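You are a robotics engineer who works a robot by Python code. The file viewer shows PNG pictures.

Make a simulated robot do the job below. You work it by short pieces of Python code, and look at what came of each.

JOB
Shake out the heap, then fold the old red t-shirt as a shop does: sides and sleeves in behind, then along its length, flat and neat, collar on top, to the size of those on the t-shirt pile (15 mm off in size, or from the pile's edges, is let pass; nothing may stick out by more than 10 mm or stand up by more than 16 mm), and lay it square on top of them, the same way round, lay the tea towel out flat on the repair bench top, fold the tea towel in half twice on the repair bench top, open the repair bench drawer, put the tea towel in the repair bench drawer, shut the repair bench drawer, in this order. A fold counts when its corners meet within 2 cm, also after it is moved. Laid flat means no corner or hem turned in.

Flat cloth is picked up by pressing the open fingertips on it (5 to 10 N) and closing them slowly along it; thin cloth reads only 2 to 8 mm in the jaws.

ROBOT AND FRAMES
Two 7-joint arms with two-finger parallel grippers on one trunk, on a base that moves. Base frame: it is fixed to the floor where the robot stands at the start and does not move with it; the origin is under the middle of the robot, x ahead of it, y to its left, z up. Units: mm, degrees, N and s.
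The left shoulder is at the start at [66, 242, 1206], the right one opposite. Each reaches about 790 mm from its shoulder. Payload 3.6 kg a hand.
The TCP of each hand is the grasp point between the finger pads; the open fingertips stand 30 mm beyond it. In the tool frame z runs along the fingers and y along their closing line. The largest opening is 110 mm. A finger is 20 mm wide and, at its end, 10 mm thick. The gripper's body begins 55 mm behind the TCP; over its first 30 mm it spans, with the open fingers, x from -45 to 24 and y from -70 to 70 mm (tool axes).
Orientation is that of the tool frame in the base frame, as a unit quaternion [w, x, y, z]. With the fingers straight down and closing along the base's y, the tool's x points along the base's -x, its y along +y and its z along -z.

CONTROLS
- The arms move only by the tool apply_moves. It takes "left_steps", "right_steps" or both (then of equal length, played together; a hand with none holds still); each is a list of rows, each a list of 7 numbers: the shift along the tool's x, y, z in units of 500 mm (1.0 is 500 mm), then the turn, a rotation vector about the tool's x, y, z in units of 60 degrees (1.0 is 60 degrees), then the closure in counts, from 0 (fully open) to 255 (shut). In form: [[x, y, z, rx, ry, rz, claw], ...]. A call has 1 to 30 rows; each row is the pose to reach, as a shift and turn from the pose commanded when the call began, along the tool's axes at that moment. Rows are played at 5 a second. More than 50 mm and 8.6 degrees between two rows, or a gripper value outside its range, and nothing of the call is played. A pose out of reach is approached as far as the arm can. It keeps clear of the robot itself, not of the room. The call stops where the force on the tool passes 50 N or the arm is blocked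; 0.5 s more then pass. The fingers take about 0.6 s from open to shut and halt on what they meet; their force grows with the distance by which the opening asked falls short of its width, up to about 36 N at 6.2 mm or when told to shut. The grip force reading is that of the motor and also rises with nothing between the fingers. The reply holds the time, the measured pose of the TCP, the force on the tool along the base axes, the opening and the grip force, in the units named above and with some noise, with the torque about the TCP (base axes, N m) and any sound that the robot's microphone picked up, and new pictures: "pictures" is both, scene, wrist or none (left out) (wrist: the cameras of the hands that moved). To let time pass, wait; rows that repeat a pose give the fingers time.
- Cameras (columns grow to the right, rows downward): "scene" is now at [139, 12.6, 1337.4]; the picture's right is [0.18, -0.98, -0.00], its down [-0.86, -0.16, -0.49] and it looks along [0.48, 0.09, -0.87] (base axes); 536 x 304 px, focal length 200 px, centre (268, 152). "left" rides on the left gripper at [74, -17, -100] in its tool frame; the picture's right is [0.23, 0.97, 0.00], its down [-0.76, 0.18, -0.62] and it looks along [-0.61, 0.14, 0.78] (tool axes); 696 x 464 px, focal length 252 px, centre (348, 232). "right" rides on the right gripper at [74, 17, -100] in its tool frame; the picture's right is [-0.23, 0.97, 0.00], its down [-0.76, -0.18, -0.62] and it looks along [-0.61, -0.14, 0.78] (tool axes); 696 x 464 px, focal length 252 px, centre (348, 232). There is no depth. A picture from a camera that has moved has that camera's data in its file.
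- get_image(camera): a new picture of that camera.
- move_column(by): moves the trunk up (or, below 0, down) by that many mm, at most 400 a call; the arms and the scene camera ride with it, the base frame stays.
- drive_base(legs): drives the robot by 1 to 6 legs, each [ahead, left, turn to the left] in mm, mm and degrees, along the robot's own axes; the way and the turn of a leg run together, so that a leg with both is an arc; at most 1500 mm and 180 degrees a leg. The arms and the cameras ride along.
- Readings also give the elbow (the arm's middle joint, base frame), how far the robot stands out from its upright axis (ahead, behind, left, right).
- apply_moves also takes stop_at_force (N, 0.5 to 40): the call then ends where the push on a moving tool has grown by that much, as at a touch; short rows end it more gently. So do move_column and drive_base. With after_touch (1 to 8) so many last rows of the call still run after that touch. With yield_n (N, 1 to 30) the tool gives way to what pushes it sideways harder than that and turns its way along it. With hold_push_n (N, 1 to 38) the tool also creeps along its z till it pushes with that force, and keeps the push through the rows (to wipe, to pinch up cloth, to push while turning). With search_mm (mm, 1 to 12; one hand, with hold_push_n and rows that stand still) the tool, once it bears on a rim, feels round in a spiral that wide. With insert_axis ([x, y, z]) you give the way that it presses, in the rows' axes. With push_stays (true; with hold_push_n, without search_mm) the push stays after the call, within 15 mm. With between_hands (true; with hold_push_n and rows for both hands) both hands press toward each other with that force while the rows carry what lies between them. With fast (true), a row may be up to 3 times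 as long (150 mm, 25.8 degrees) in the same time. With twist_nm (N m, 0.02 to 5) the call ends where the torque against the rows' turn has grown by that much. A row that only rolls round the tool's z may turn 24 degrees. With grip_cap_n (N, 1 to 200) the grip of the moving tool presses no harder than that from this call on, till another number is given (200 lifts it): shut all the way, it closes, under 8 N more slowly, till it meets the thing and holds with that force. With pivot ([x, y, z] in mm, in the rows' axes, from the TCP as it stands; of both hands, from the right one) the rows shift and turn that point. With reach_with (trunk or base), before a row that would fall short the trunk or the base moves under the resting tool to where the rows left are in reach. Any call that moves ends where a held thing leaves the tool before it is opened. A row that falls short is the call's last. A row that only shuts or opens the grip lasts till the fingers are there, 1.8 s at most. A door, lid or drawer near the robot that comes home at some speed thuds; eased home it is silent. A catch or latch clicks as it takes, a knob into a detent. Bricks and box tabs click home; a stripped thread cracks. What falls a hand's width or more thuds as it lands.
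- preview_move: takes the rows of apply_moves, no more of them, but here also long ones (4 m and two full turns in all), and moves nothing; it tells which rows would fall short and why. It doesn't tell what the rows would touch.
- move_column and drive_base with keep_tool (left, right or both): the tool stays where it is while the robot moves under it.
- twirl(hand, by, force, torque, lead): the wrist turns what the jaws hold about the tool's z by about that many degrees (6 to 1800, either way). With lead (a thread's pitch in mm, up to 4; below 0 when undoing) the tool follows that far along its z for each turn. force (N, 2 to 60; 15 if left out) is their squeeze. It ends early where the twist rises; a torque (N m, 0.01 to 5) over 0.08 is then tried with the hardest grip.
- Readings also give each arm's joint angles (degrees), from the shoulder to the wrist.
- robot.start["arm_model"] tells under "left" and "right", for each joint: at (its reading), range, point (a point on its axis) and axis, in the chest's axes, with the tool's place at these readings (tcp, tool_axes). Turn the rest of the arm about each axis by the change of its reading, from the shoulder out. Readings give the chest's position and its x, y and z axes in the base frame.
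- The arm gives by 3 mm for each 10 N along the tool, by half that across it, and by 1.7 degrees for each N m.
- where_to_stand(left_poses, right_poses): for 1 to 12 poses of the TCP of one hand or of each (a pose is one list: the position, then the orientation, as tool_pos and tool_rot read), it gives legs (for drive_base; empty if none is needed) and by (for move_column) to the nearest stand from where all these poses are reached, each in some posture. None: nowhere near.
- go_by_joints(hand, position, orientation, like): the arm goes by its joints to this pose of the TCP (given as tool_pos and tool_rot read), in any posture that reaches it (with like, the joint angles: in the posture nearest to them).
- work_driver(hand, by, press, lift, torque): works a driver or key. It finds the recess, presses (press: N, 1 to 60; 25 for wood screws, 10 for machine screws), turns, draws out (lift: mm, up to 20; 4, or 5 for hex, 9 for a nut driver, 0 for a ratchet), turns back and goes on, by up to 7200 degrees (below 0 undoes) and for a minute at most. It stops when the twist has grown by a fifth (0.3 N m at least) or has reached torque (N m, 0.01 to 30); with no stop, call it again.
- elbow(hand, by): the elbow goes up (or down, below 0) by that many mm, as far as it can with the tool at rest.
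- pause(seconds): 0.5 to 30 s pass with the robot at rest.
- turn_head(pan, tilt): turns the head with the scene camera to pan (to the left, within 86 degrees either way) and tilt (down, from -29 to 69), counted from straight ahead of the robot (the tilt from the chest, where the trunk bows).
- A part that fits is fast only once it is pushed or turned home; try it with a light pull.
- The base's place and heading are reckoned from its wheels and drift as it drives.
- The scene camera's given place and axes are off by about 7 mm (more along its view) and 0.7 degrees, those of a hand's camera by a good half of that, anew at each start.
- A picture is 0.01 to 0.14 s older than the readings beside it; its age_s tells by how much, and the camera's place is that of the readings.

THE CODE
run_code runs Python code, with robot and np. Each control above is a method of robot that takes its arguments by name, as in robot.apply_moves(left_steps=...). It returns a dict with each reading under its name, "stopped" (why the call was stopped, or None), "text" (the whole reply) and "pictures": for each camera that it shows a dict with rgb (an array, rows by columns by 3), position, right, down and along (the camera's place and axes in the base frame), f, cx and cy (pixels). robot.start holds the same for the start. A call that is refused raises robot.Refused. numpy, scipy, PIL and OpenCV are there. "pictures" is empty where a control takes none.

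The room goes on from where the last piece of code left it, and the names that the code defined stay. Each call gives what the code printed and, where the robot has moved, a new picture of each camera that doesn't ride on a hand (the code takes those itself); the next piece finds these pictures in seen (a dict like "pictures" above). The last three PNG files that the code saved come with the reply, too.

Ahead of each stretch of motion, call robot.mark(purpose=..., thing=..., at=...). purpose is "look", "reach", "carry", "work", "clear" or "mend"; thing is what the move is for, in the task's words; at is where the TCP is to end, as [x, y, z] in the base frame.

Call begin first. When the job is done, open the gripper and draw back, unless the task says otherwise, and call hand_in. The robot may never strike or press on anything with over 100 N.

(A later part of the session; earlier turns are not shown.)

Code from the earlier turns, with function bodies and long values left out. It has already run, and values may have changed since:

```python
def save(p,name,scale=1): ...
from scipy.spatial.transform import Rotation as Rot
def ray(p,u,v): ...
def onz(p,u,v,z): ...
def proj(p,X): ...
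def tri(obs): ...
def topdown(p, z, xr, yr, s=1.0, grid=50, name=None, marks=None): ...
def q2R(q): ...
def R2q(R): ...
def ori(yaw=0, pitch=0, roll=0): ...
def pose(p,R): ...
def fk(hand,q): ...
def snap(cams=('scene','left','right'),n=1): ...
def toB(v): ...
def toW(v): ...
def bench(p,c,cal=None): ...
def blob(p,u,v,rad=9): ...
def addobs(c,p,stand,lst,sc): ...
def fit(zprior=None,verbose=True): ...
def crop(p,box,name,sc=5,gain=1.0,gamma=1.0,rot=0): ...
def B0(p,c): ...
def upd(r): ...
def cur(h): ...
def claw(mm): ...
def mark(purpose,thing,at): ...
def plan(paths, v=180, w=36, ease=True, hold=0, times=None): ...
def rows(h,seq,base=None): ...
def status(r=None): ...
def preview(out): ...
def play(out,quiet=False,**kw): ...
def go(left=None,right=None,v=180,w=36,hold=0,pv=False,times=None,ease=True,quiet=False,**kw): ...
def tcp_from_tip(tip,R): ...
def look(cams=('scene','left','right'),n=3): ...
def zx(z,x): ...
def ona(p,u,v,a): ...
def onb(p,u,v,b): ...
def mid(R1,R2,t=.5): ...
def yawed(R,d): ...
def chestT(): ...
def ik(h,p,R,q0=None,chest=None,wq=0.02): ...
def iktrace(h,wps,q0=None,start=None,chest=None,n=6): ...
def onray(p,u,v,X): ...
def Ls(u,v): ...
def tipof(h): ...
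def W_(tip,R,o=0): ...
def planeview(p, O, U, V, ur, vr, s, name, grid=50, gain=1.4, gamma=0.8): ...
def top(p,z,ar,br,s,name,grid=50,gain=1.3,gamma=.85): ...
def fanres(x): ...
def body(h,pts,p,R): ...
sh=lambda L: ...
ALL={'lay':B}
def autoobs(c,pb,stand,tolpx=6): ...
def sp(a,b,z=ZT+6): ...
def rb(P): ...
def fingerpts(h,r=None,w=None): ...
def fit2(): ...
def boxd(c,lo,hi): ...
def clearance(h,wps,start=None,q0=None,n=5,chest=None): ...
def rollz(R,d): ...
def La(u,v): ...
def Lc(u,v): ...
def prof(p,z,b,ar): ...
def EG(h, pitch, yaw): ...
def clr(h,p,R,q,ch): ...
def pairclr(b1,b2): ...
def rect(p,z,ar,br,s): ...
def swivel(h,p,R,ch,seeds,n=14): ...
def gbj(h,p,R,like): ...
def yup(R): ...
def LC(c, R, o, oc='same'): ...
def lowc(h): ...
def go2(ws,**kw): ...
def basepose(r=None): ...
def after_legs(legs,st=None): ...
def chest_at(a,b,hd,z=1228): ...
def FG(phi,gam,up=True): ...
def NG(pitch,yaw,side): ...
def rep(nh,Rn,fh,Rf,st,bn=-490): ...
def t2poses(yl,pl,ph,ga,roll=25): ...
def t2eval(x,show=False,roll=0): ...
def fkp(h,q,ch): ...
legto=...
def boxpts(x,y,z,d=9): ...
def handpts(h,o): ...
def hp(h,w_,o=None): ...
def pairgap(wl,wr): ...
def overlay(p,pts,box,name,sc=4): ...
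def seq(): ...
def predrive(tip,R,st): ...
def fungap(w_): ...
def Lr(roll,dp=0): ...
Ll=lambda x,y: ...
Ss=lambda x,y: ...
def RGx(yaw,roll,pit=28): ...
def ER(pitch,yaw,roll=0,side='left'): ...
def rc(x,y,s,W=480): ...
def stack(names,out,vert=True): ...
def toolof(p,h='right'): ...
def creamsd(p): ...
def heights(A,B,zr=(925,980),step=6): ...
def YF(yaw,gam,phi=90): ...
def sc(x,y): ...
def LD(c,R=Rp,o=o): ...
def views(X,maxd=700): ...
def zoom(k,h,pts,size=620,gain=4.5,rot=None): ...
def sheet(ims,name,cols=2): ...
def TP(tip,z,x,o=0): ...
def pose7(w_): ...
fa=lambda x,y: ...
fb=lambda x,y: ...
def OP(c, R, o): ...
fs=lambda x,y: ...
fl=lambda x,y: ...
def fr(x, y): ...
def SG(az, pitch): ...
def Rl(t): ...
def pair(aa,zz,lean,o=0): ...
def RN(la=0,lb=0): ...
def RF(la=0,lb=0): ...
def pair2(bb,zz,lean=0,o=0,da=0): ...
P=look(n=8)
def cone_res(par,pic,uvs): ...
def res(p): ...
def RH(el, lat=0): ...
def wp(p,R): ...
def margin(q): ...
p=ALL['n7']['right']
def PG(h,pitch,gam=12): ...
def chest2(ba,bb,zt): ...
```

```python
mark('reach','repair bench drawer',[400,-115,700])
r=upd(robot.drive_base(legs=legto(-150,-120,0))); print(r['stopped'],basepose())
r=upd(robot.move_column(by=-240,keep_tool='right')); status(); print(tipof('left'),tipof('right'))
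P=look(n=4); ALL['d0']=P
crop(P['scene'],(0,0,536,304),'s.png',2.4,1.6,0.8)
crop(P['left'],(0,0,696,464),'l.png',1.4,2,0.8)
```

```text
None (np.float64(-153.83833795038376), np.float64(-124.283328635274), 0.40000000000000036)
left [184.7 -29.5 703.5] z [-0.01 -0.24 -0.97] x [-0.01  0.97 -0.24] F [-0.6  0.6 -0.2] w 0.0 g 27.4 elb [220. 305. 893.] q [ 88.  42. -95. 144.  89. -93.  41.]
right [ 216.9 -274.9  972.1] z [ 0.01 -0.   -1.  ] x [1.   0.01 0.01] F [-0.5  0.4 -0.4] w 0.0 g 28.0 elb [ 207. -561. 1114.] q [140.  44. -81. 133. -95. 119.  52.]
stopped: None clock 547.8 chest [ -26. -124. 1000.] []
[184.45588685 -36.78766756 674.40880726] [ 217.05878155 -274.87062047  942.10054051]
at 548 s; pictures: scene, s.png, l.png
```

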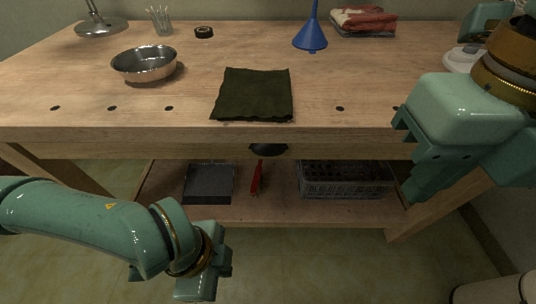

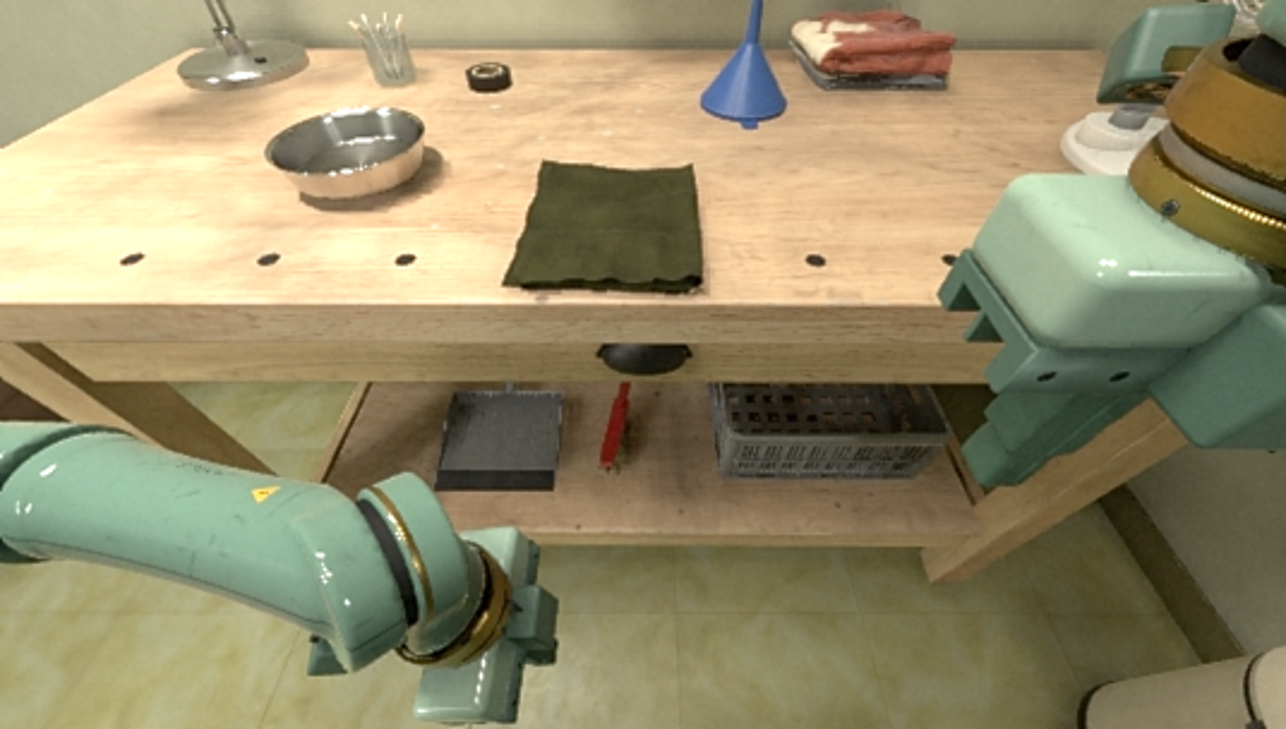

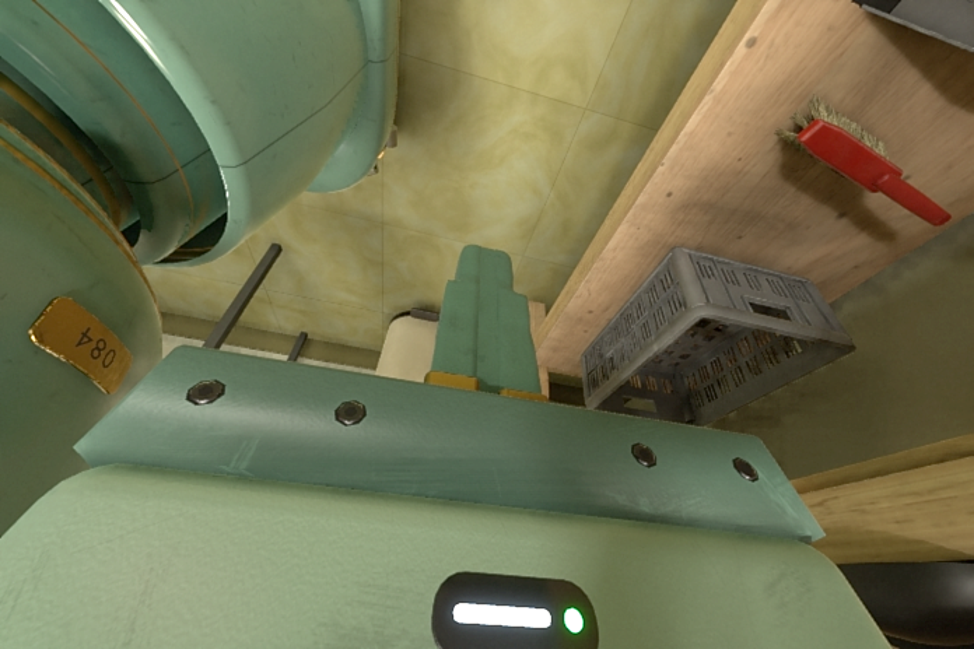

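```python
S=P['scene']; top(S,756,(400,480),(-190,-40),6,'a.png',10,2.5,0.8)
RHK=PG('left',-52,12)
def HK(c,o,R=None):  # waypoint from the hooking (lower) pad's tip corner
    R=RHK if R is None else R
    y=R.apply([0,1,0]); y=y if y[2]>0 else -y
    return (np.array(c,float)-30*R.apply([0,0,1])+o/2*y,R,o)
wl=[W_((270,-70,655),PG('left',45,14),10),W_((350,-100,675),PG('left',-5,14),22),HK((415,-118,728),32)]
R0=cur('right')[1]; RW=PG('right',62,8)
wr=[W_((250,-255,945),mid(R0,RW,.33),25),W_((290,-230,948),mid(R0,RW,.67),50),W_((330,-200,950),RW,76)]
ok=go(left=wl,right=wr,v=200,w=40,pv=True); print(ok['text'][:800])
clearance('left',wl); clearance('right',wr);
```

```text
rows 19
PREVIEW left hand would fall short: row 2, 3 (row 2: joint 4 at its end (1 is at the shoulder); short by 5.0 mm and 4.0 degrees; another posture of the arm reaches the last pose; with reach_with the robot looks for a place from which the rows are in reach)
left hand would fall short: row 2, 3 (row 2: joint 4 at its end (1 is at the shoulder); short by 5.0 mm and 4.0 degrees; another posture of the arm reaches the last pose; with reach_with the robot looks for a place from which the rows are in reach)
left [249. -63. 676.] q [  74.   32. -107.  139.   33. -114.   51.] err 0.0 elb [207. 259. 816.] fan/funnel/bench/other [619. 494. 123. 248.]
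left [321. -93. 672.] q [  73.   19. -123.  107.  -13. -123.   64.] err 0.0 elb [217. 197. 791.] fan/funnel/bench/other [590. 442. 135. 266.]
left [ 384. -112.  715.] q [  69.    5. -119.   63.  -34. -137.   84.] err 0.0 elb [215. 124. 774.] fan/funnel/bench/other [533. 364.  84. 266.]
right [ 246. -259.  974.] q [ 136.   45.  -78.  133. -100.  112.   83.] err 0.0 elb [ 209. -566. 1100.] fan/funnel/bench/other [262. 428. 189. 422.]
right [ 281. -235.  976.] q [ 134.   42.  -77.  132. -111.  108.  117.] err 0.0 elb [ 222. -554. 1095.] fan/funnel/bench/other [251. 410. 178. 392.]
right [ 316. -204.  976.] q [ 133.   34.  -79.  130. -126.  111.  149.] err 0.0 elb [ 247. -516. 1100.] fan/funnel/bench/other [236. 382. 171. 365.]
at 548 s; pictures: scene, a.png
```

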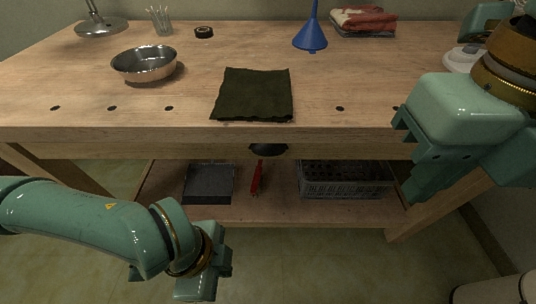

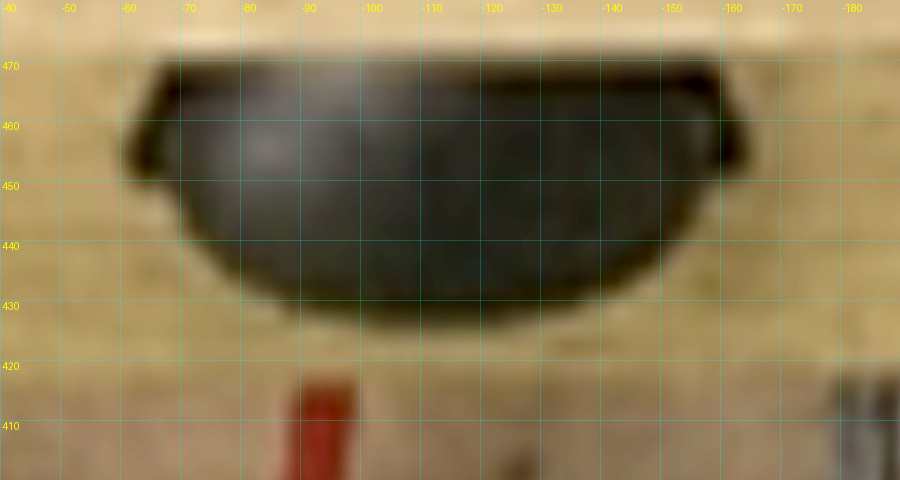

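```python
wl=[W_((295,-85,640),PG('left',52,14),10),W_((360,-105,670),PG('left',-2,14),22),HK((415,-116,728),32)]
RW=PG('right',66,8)
wr=[W_((255,-255,945),mid(R0,RW,.33),25),W_((295,-230,948),mid(R0,RW,.67),50),W_((330,-200,950),RW,76)]
ok=go(left=wl,right=wr,v=200,w=40,pv=True); print(ok['text'][:400])
if 'every row is in reach' in ok['text']:
    mark('reach','repair bench drawer',[385,-111,714])
    r=go(left=wl,right=wr,v=200,w=40)
    P=look(n=5); ALL['d1']=P
    crop(P['left'],(0,0,696,464),'l.png',1.6,2.4,0.7)
    planeview(P['left'],[455,0,0],[0,-1,0],[0,0,1],(30,230),(690,840),5,'b.png',10,3,0.7)
    print(P['left']['position'].round())
```

```text
rows 19
PREVIEW every row is in reach
every row is in reach
left [ 384.5 -109.7  712.8] z [ 0.6  -0.21  0.77] x [0.13 0.98 0.16] F [-1.4  0.3 -1. ] w 30.9 g 0.1 elb [210. 129. 769.] q [  68.    6. -116.   63.  -40. -134.   82.]
right [ 318.7 -204.8  976.3] z [ 0.4   0.14 -0.91] x [ 0.05 -0.99 -0.13] F [0.5 0.6 0.2] w 77.0 g 0.0 elb [ 247. -517. 1099.] q [ 133.   34.  -79.  126. -122.  111.  147.]
stopped: None clock 552.4 chest [ -26. -124.  999.] []
[348. -20. 640.]
at 552 s; pictures: scene, l.png, b.png
```

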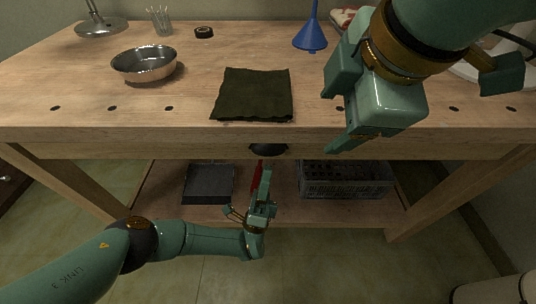

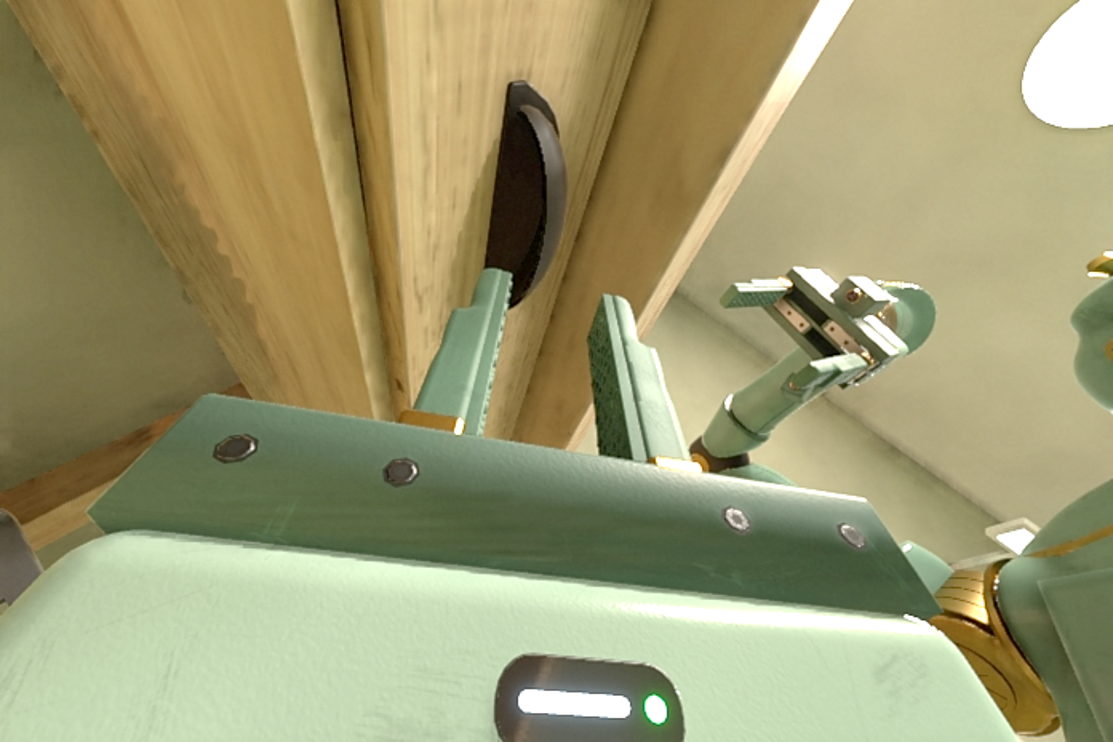

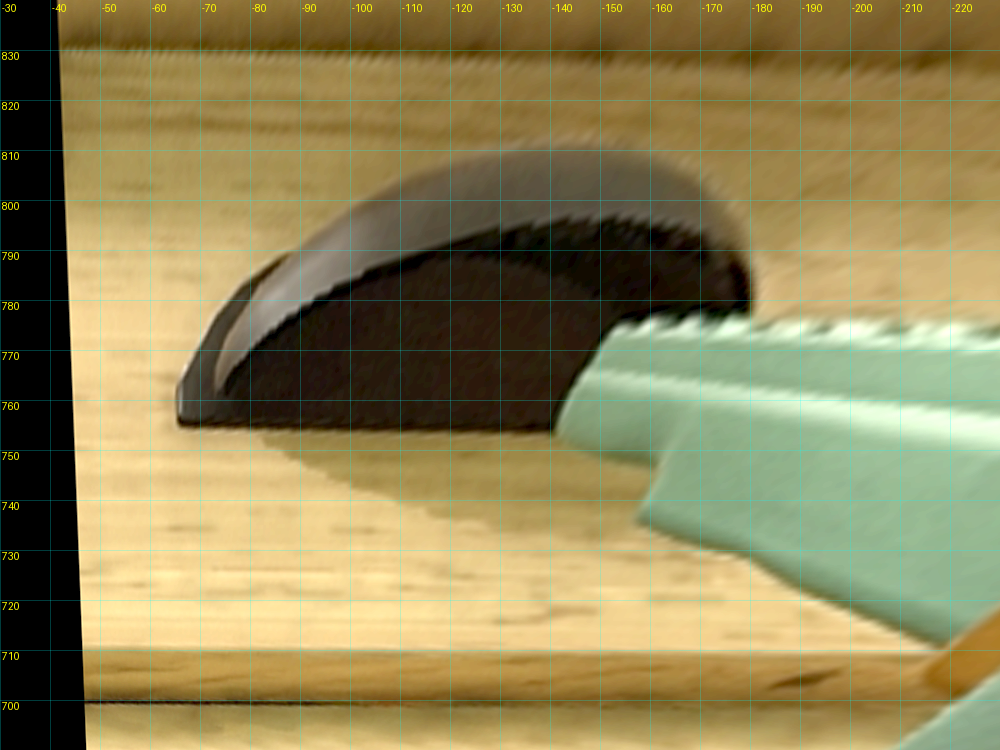

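```python
mark('reach','repair bench drawer',[408,-111,754])
r=go(left=[HK((433,-117,743),32),HK((438,-117,768),32)],v=40,stop_at_force=6)
P=look(('left','scene'),n=4)
crop(P['left'],(200,40,500,280),'l.png',3.6,3.4,0.65)
```

```text
left [ 408.6 -111.3  754. ] z [ 0.61 -0.21  0.77] x [0.12 0.98 0.17] F [ 0.9  0.2 -4.4] w 31.5 g 1.6 elb [233. 141. 796.] q [  74.    9. -116.   70.  -39. -130.   76.]
right [ 319.2 -205.1  975.9] z [ 0.4   0.14 -0.91] x [ 0.05 -0.99 -0.13] F [0.4 0.5 0.1] w 77.0 g 0.1 elb [ 247. -517. 1099.] q [ 133.   34.  -79.  126. -122.  111.  147.]
stopped: None clock 555.0 chest [ -26. -124.  999.] []
at 555 s; pictures: scene, l.png
```

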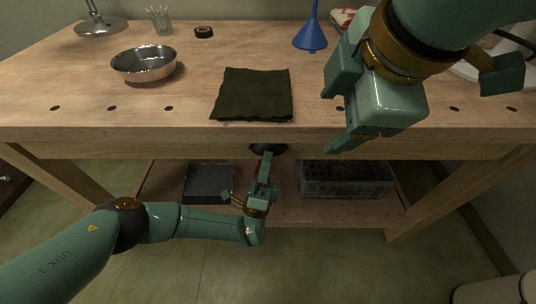

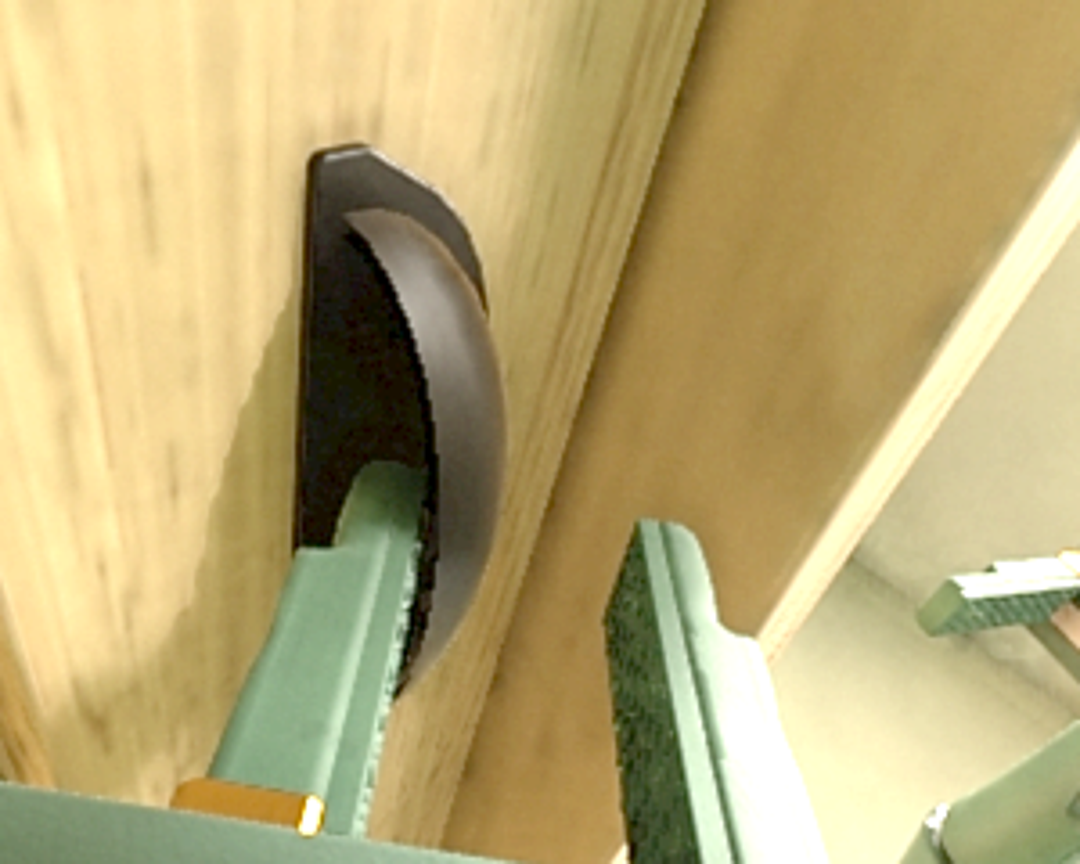

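```python
mark('work','repair bench drawer',[130,-111,754])
p0,R0=cur('left')
r=go(left=[(p0+[-35,0,0],R0,None)],times=[1.2],ease=False,stop_at_force=32)
print(r['text'][r['text'].find('sound'):][:100] if 'sound' in r['text'] else '')
P=look(('left','scene'),n=2)
crop(P['left'],(200,40,500,280),'l.png',3.6,3.4,0.65)
```

```text
left [ 374.8 -110.   752.2] z [ 0.61 -0.21  0.76] x [0.12 0.98 0.17] F [ 5.4  1.2 -8.4] w 33.5 g 4.8 elb [229. 152. 792.] q [  74.   11. -118.   78.  -38. -134.   73.]
right [ 319.4 -204.8  975.5] z [ 0.4   0.14 -0.91] x [ 0.05 -0.99 -0.13] F [0.4 0.6 0.1] w 77.0 g 0.0 elb [ 247. -517. 1099.] q [ 133.   34.  -79.  126. -122.  111.  147.]
stopped: None clock 556.8 chest [ -25. -124.  999.] []
at 557 s; pictures: scene, l.png
```

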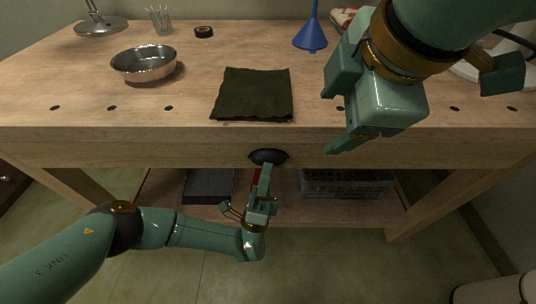

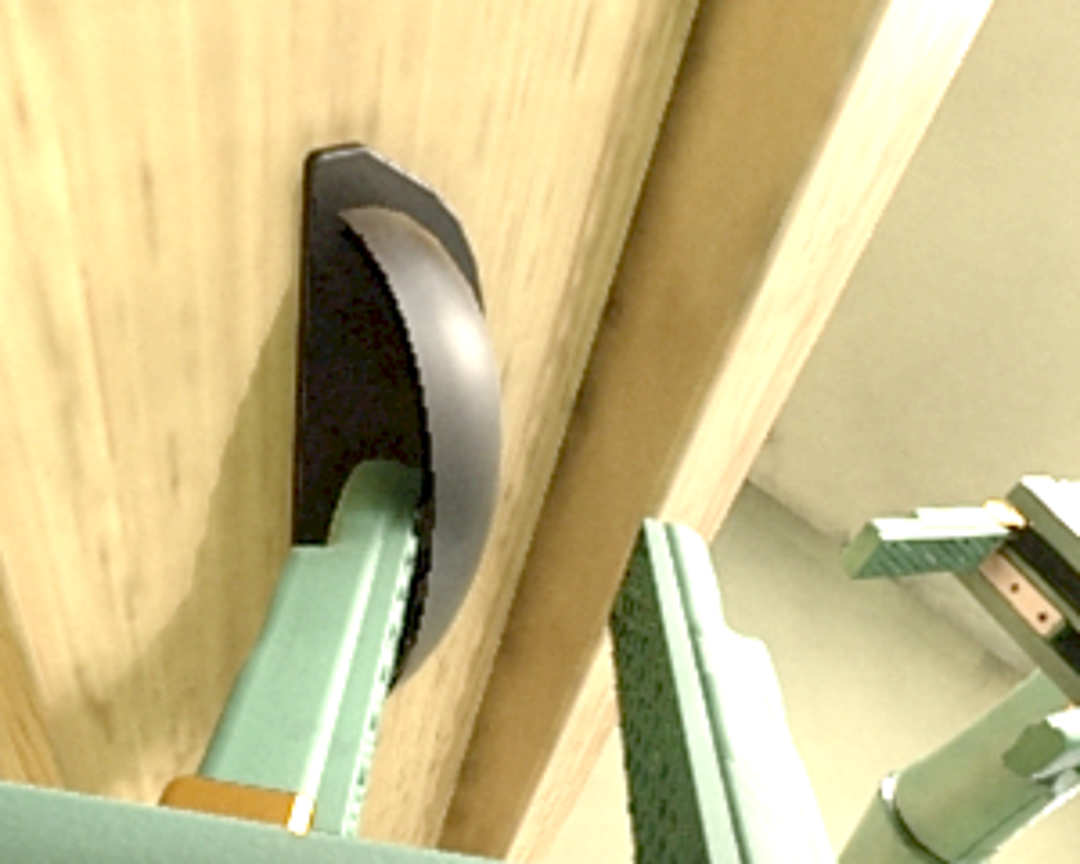

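```python
p0,R0=cur('left')
wl=[(p0+[-125,0,0],R0,None)]
ok=go(left=wl,v=80,pv=True); print(ok['text'][:300]); clearance('left',wl)
if 'every row is in reach' in ok['text']:
    r=go(left=wl,v=80)
    P=look(n=3)
    crop(P['scene'],(0,60,536,304),'s.png',2.4,2,0.75)
    crop(P['left'],(200,40,500,280),'l.png',3,3.4,0.65)
    crop(P['right'],(0,0,696,464),'r.png',1.5,2,0.75)
```

```text
rows 8
PREVIEW every row is in reach
every row is in reach
left [ 250. -110.  752.] q [  67.   13. -124.   94.  -42. -146.   62.] err 0.0 elb [201. 164. 764.] fan/funnel/bench/other [538. 381.  76. 260.]
left [ 250.1 -110.6  752.2] z [ 0.61 -0.21  0.77] x [0.12 0.98 0.17] F [ 4.1  0.5 -4.9] w 33.0 g 3.6 elb [190. 171. 757.] q [  64.   14. -120.   94.  -50. -139.   58.]
right [ 319.5 -205.   975.5] z [ 0.4   0.14 -0.91] x [ 0.05 -0.99 -0.13] F [0.6 0.5 0.1] w 77.0 g 0.1 elb [ 247. -517. 1099.] q [ 133.   34.  -79.  126. -122.  111.  147.]
stopped: None clock 558.9 chest [ -25. -124.  999.] []
at 559 s; pictures: scene, s.png, l.png, r.png
```

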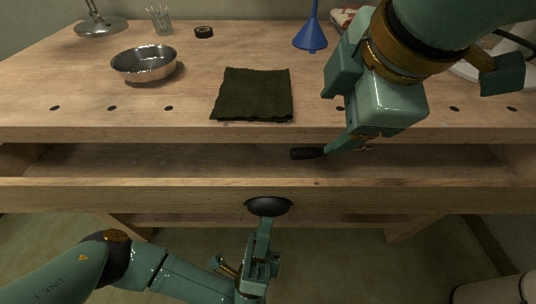

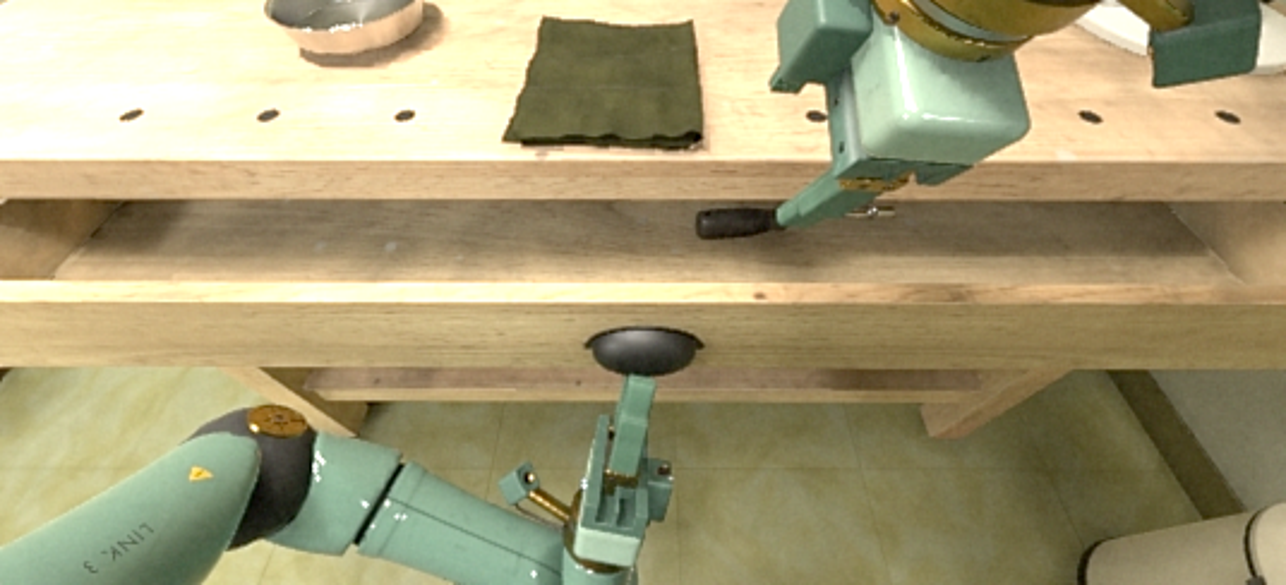

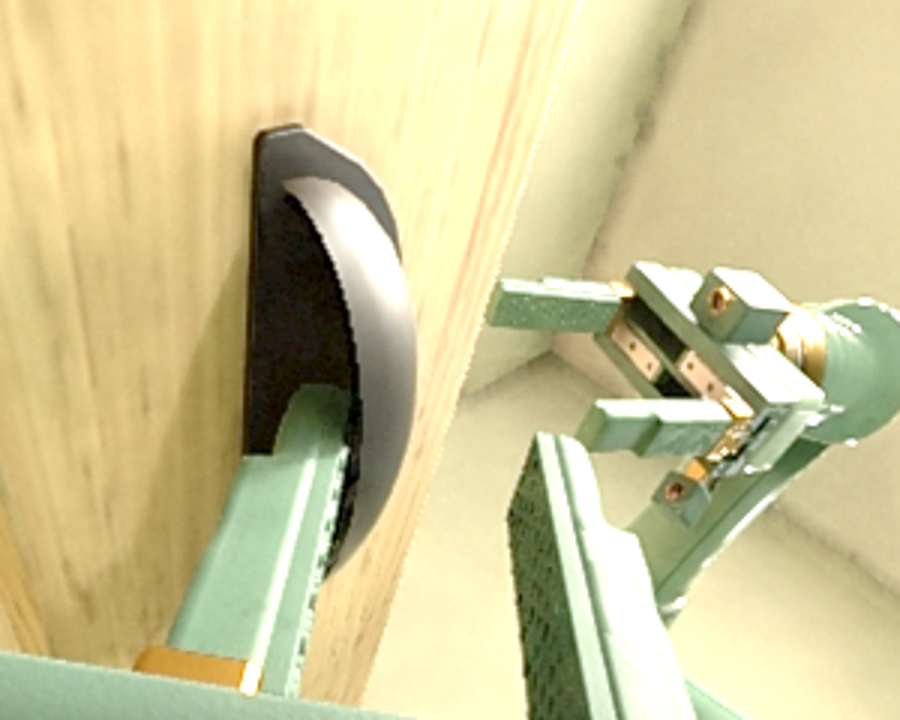

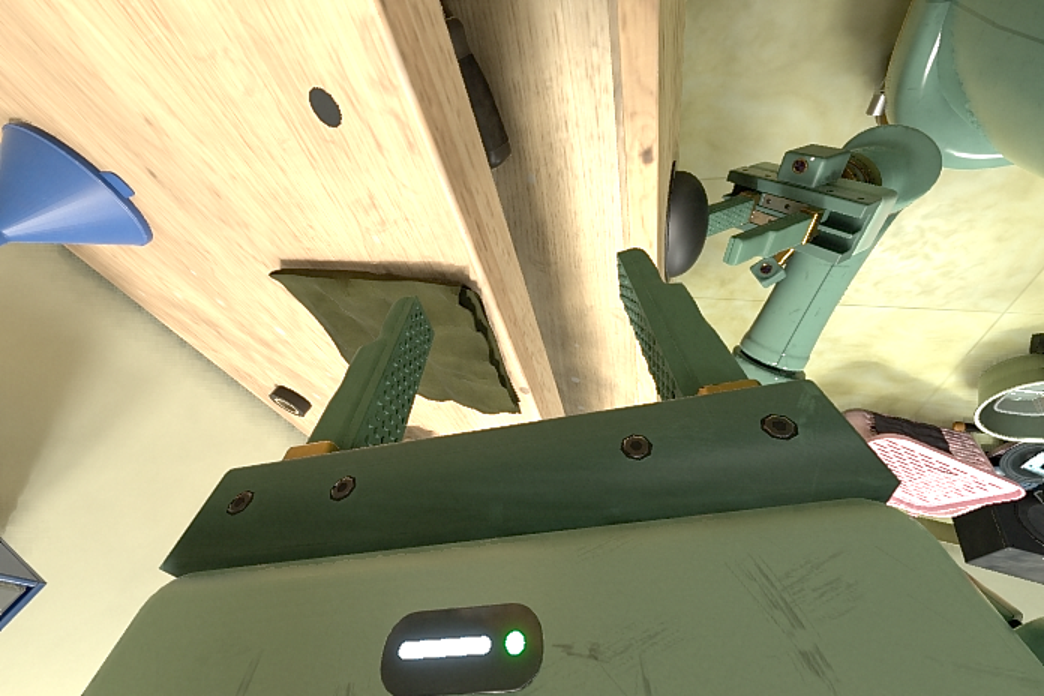

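```python
mark('work','repair bench drawer',[70,-111,752])
r=upd(robot.drive_base(legs=legto(basepose()[0]-180,basepose()[1],basepose()[2]),stop_at_force=14)); status(); print(basepose())
P=look(n=4); ALL['d2']=P
crop(P['scene'],(0,40,536,304),'s.png',2.4,2,0.75)
top(P['scene'],722,(80,620),(-700,450),1.1,'t.png',50,2,0.75)
crop(P['right'],(0,0,696,464),'r.png',1.5,2,0.75)
```

```text
left [  70.  -109.5  752.3] z [ 0.61 -0.21  0.77] x [0.12 0.98 0.17] F [ 3.7  0.1 -5.5] w 33.0 g 3.9 elb [ 10. 172. 756.] q [  64.   14. -120.   94.  -50. -139.   58.]
right [ 139.6 -203.4  975.7] z [ 0.4   0.14 -0.91] x [ 0.05 -0.99 -0.13] F [0.8 0.7 0.2] w 77.0 g 0.1 elb [  67. -515. 1099.] q [ 133.   34.  -79.  126. -122.  111.  147.]
stopped: None clock 563.0 chest [-205. -123.  999.] []
(np.float64(-336.2947370637986), np.float64(-125.78080069386806), 0.2999999999999998)
at 563 s; pictures: scene, s.png, t.png, r.png
```

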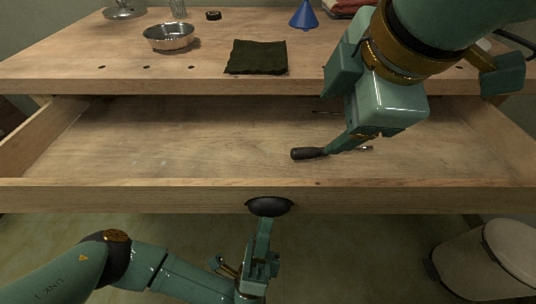

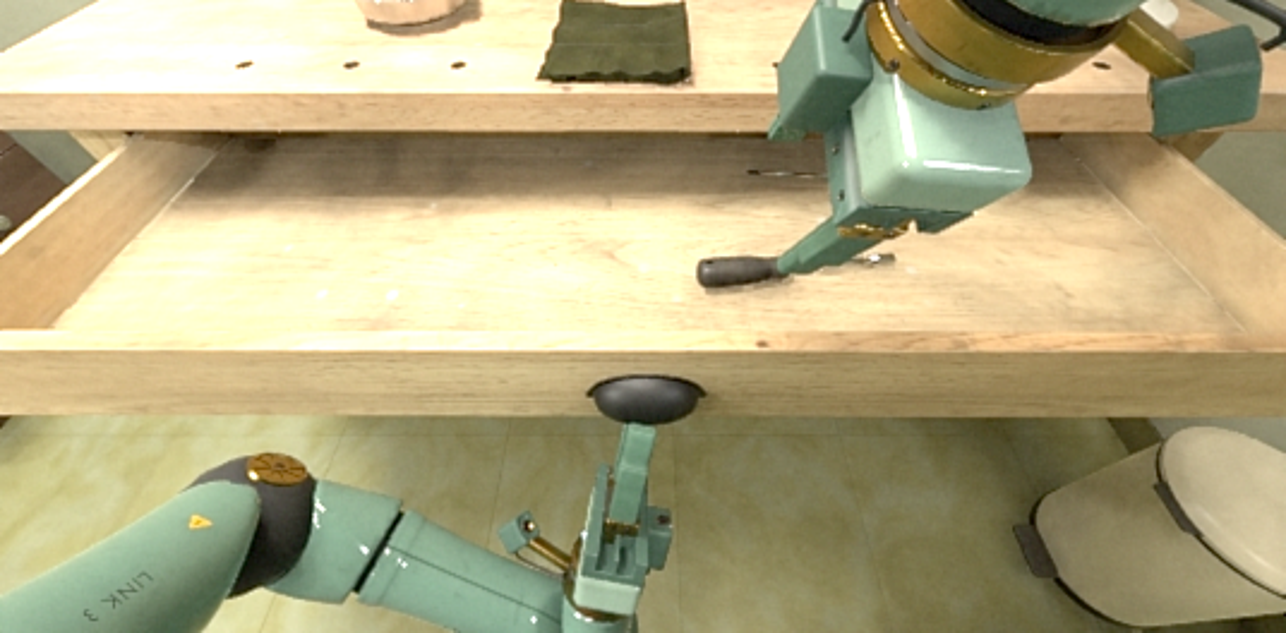

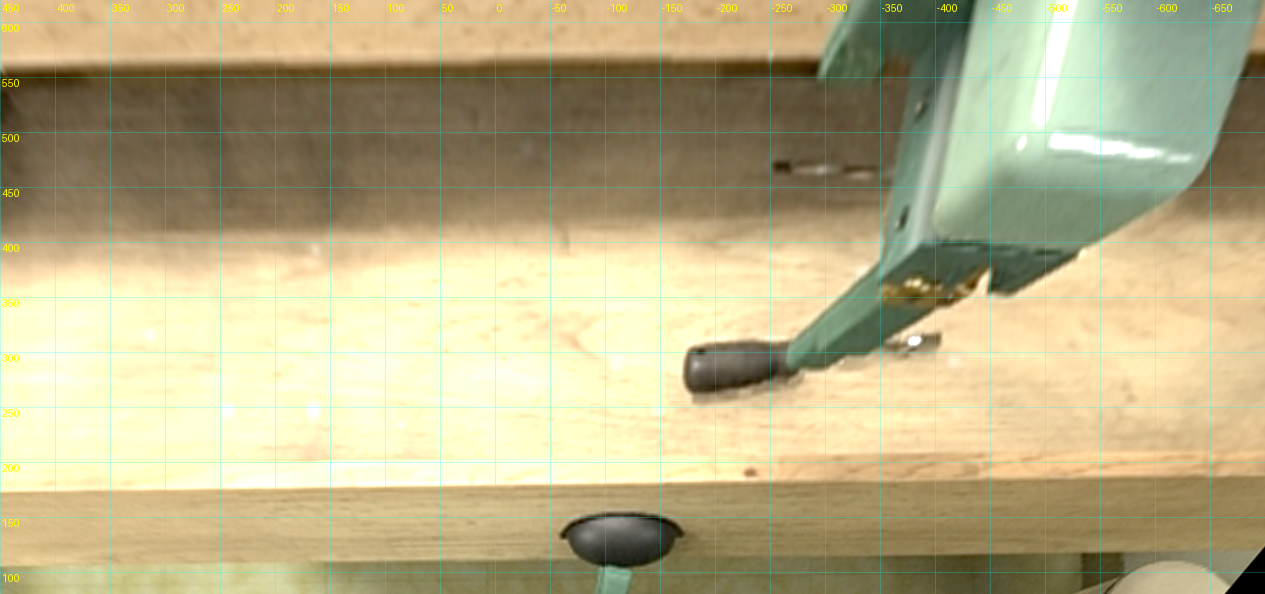

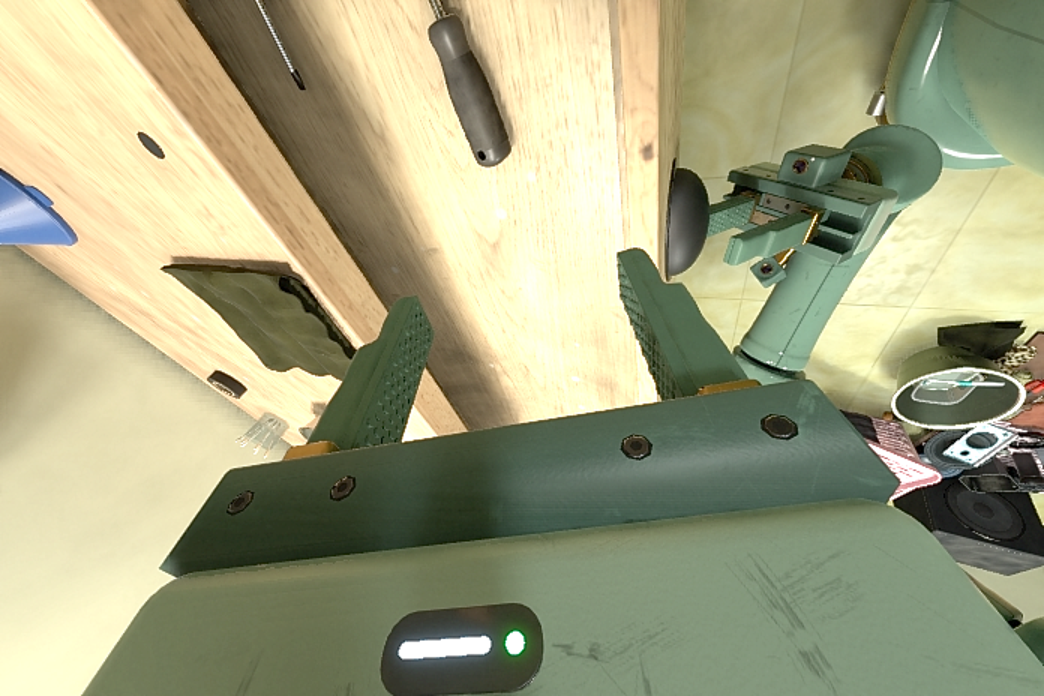

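```python
P=look(n=8)
top(P['right'],726,(100,460),(-300,60),2.8,'r.png',20,1.6,1.3)
top(P['scene'],722,(100,460),(-300,60),2.8,'s.png',20,1.9,1.3)
top(P['right'],829,(90,200),(-260,-120),6,'t.png',10,1.6,1.2)
print(P['right']['position'].round(),P['scene']['position'].round())
```

```text
[  86. -292. 1048.] [ -70. -115. 1141.]
at 563 s; pictures: r.png, s.png, t.png
```

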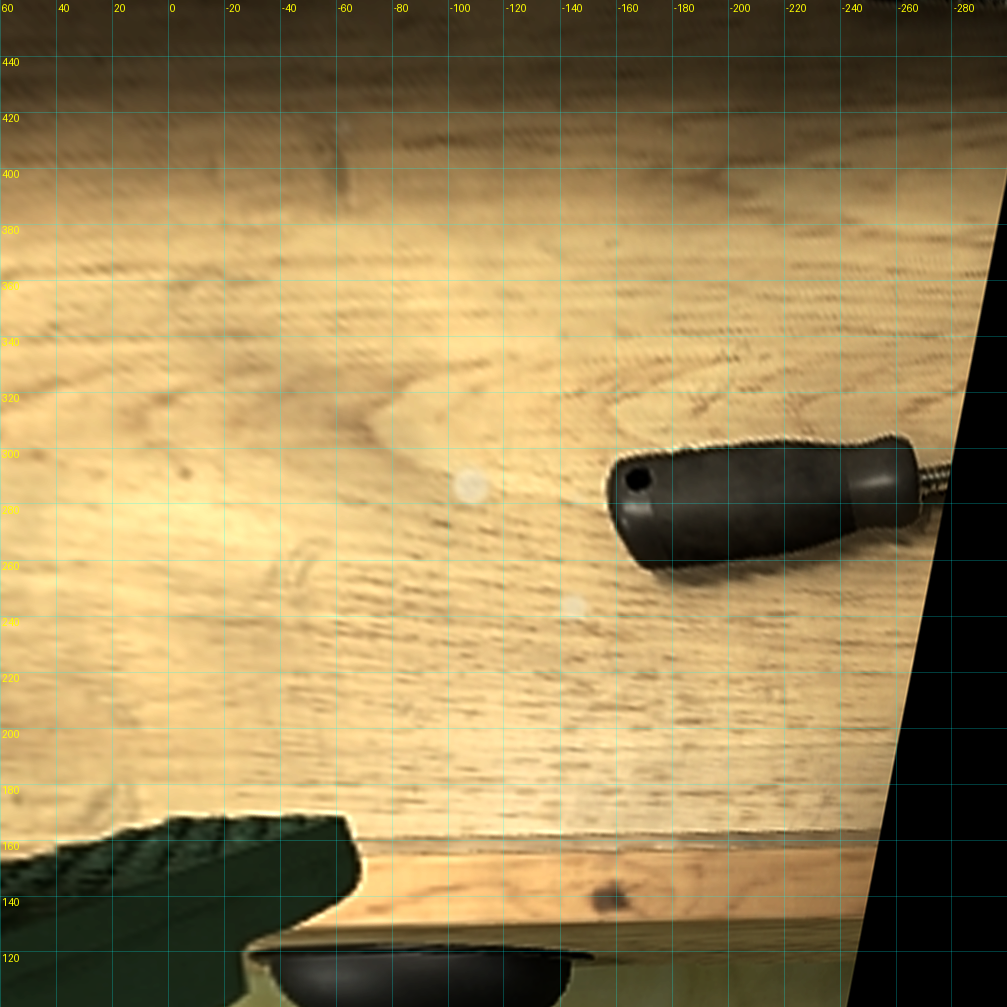

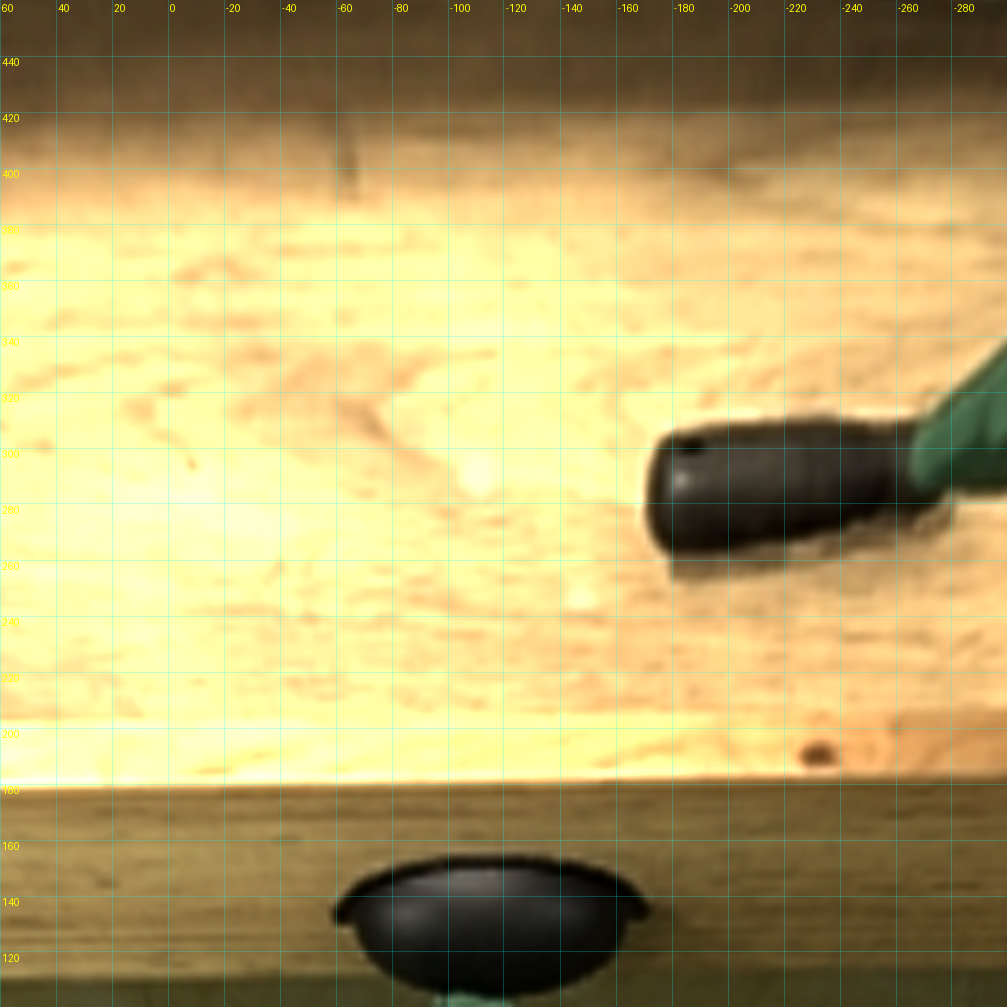

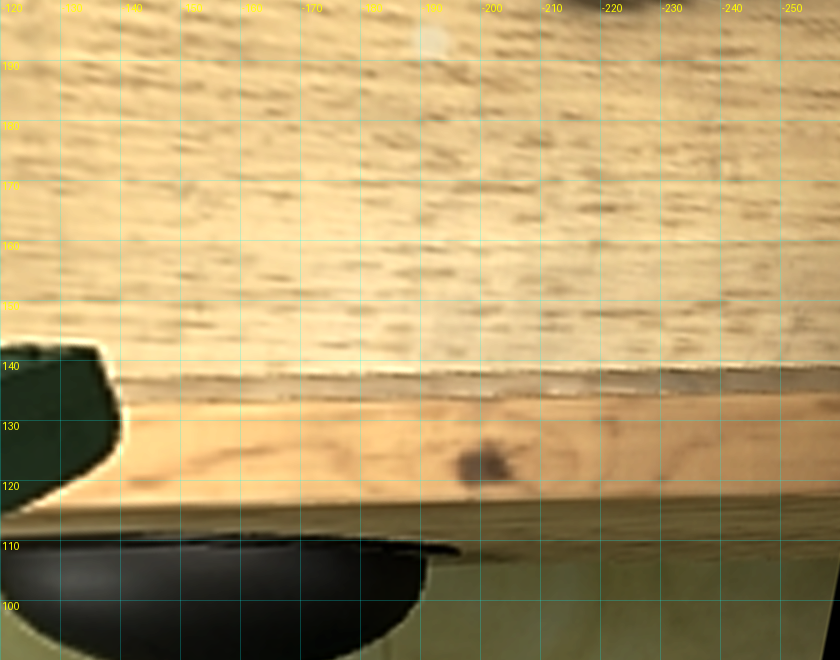

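```python
a0,b0,h0=basepose()
def TIPU(c,R,o):  # waypoint from the upper pad's tip corner
    return (np.array(c,float)-30*R.apply([0,0,1])-o/2*yup2(R),R,o)
def yup2(R):
    y=R.apply([0,1,0]); return y if y[2]+0.3*y[0]>0 else -y
for ba,zt in ((a0,1080),(a0,1130),(a0+60,1130)):
    ch=chest2(ba,b0,zt); print('stand',round(ba),zt)
    for h,b_,q in (('left',-28,[100,20,-90,70,60,-70,30]),('right',-130,[120,20,-90,90,-120,90,140])):
        q=np.array(q,float)
        for c,pit,o,db in (((437,b_,886),52,76,0),((394,b_,886),52,0,0),((370,b_,905),55,0,45),((300,b_,800),75,0,45),((205,b_,735),92,0,45)):
            R=PG(h,pit,8); w_=TIPU(np.array(c)+[0,db,0],R,o); q,e,pts=ik(h,w_[0],R,q,ch); print('  ',h,c,pit,q.round(),round(e,1),pts[3].round())
```

```text
stand -336 1080
   left (437, -28, 886) 52 [100.  22. -90.  73.  78. -68. -14.] 0.0 [  69.  208. 1050.]
   left (394, -28, 886) 52 [102.  24. -89.  78.  80. -72. -11.] 0.0 [  67.  218. 1063.]
   left (370, -28, 905) 55 [105.  33. -89.  86.  87. -76. -13.] 0.0 [  49.  261. 1077.]
   left (300, -28, 800) 75 [ 98.  32. -92.  85. 101. -81. -13.] 0.0 [  48.  259. 1044.]
   left (205, -28, 735) 92 [ 94.  35. -97.  91. 112. -85.  -9.] 0.0 [  39.  269. 1021.]
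   right (437, -130, 886) 52 [ 104.    7.  -98.   62. -135.   65.  135.] 0.0 [  84. -377. 1069.]
   right (394, -130, 886) 52 [ 107.    9.  -98.   68. -135.   69.  137.] 0.0 [  83. -388. 1086.]
   right (370, -130, 905) 55 [ 110.    3.  -97.   65. -132.   74.  136.] 0.0 [  83. -355. 1101.]
   right (300, -130, 800) 75 [ 101.    3.  -98.   64. -122.   80.  131.] 0.0 [  83. -353. 1053.]
   right (205, -130, 735) 92 [  94.    5.  -98.   71. -116.   85.  132.] 0.0 [  79. -364. 1016.]
stand -336 1130
   left (437, -28, 886) 52 [ 93.  19. -92.  65.  74. -60. -19.] 0.0 [  56.  190. 1078.]
   left (394, -28, 886) 52 [ 95.  22. -92.  71.  75. -64. -15.] 0.0 [  54.  204. 1091.]
   left (370, -28, 905) 55 [ 98.  31. -92.  80.  82. -68. -16.] 0.0 [  39.  249. 1106.]
   left (300, -28, 800) 75 [ 91.  29. -94.  77.  97. -74. -19.] 0.0 [  37.  242. 1070.]
   left (205, -28, 735) 92 [ 86.  31. -98.  81. 108. -80. -16.] 0.0 [  27.  250. 1045.]
   right (437, -130, 886) 52 [  96.    3.  -99.   52. -134.   58.  134.] 0.0 [  67. -356. 1089.]
   right (394, -130, 886) 52 [  99.    6.  -99.   60. -135.   62.  137.] 0.0 [  68. -372. 1106.]
   right (370, -130, 905) 55 [ 102.    1.  -99.   59. -133.   68.  137.] 0.0 [  68. -342. 1120.]
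   right (300, -130, 800) 75 [  92.   -1.  -98.   54. -122.   74.  127.] 0.0 [  62. -333. 1072.]
   right (205, -130, 735) 92 [  86.    1.  -99.   60. -116.   81.  127.] 0.0 [  55. -344. 1037.]
stand -276 1130
   left (437, -28, 886) 52 [ 96.  27. -98.  86.  69. -65.  -2.] 0.0 [ 105.  231. 1091.]
   left (394, -28, 886) 52 [ 98.  29. -98.  91.  72. -68.   1.] 0.0 [ 102.  241. 1105.]
   left (370, -28, 905) 55 [101.  38. -97.  98.  79. -71.  -2.] 0.0 [  81.  283. 1121.]
   left (300, -28, 800) 75 [  94.   36. -101.   95.   92.  -72.   -7.] 0.0 [  82.  276. 1086.]
   left (205, -28, 735) 92 [  89.   36. -105.   98.  103.  -75.   -6.] 0.0 [  75.  279. 1059.]
   right (437, -130, 886) 52 [  98.   12. -101.   76. -145.   66.  148.] 0.0 [ 126. -402. 1098.]
   right (394, -130, 886) 52 [ 101.   13. -101.   81. -145.   70.  149.] 0.0 [ 126. -411. 1114.]
   right (370, -130, 905) 55 [ 103.    7. -100.   79. -141.   76.  149.] 0.0 [ 129. -377. 1129.]
   right (300, -130, 800) 75 [  93.    6. -100.   76. -130.   77.  142.] 0.0 [ 125. -372. 1075.]
   right (205, -130, 735) 92 [  85.    7. -100.   79. -123.   81.  141.] 0.0 [ 115. -376. 1033.]
at 563 s; pictures: none, as the robot has not moved
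```

```python
p0,R0=cur('left')
r=go(left=[(p0+[-28,0,0],R0,None)],times=[1.0],ease=False,stop_at_force=12); print(r['stopped'])
p1,R1=cur('left'); DOPEN=409-p1[0]; print('open',DOPEN)
mark('clear','repair bench drawer',[p1[0]-45,-105,735])
wl=[(p1+[2,0,-6],R1,None),(p1+[-8,1,-26],R1,None),(p1+[-45,5,-22],R1,None)]
ok=go(left=wl,times=[0.3,0.4,0.6],pv=True); print(ok['text'][:300])
if 'every row is in reach' in ok['text']:
    r=go(left=wl,times=[0.3,0.4,0.6]); print(tipof('left'))
    P=look(n=2)
    crop(P['scene'],(0,40,536,304),'s.png',2.4,2,0.75)
    crop(P['left'],(0,0,696,464),'l.png',1.4,2.4,0.7)
    top(P['right'],829,(-60,200),(-300,300),2,'t.png',20,1.6,1)
```

```text
left [  43.6 -109.7  751.9] z [ 0.61 -0.21  0.77] x [0.12 0.98 0.17] F [ 4.3  0.1 -3.3] w 32.9 g 3.0 elb [ -4. 175. 745.] q [  61.   15. -119.   96.  -55. -138.   53.]
right [ 139.4 -203.5  975.8] z [ 0.4   0.14 -0.91] x [ 0.05 -0.99 -0.13] F [0.4 0.7 0.1] w 77.0 g 0.1 elb [  67. -516. 1098.] q [ 133.   34.  -79.  126. -122.  111.  147.]
stopped: None clock 564.5 chest [-205. -123.  999.] []
None
open 365.4491708888932
rows 7
PREVIEW every row is in reach
every row is in reach
left [  -3.2 -104.2  730.5] z [ 0.61 -0.21  0.77] x [0.12 0.98 0.17] F [-1.1  0.2 -0.7] w 32.1 g 0.0 elb [-40. 177. 723.] q [  53.   15. -119.   94.  -61. -140.   53.]
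right [ 138.8 -203.7  976.1] z [ 0.4   0.14 -0.91] x [ 0.05 -0.99 -0.13] F [0.3 0.8 0.2] w 77.0 g 0.1 elb [  67. -516. 1099.] q [ 133.   34.  -79.  126. -122.  111.  147.]
stopped: None clock 566.3 chest [-206. -123.  999.] []
[  15.01665446 -110.41839721  753.4830411 ]
at 566 s; pictures: scene, s.png, l.png, t.png
```

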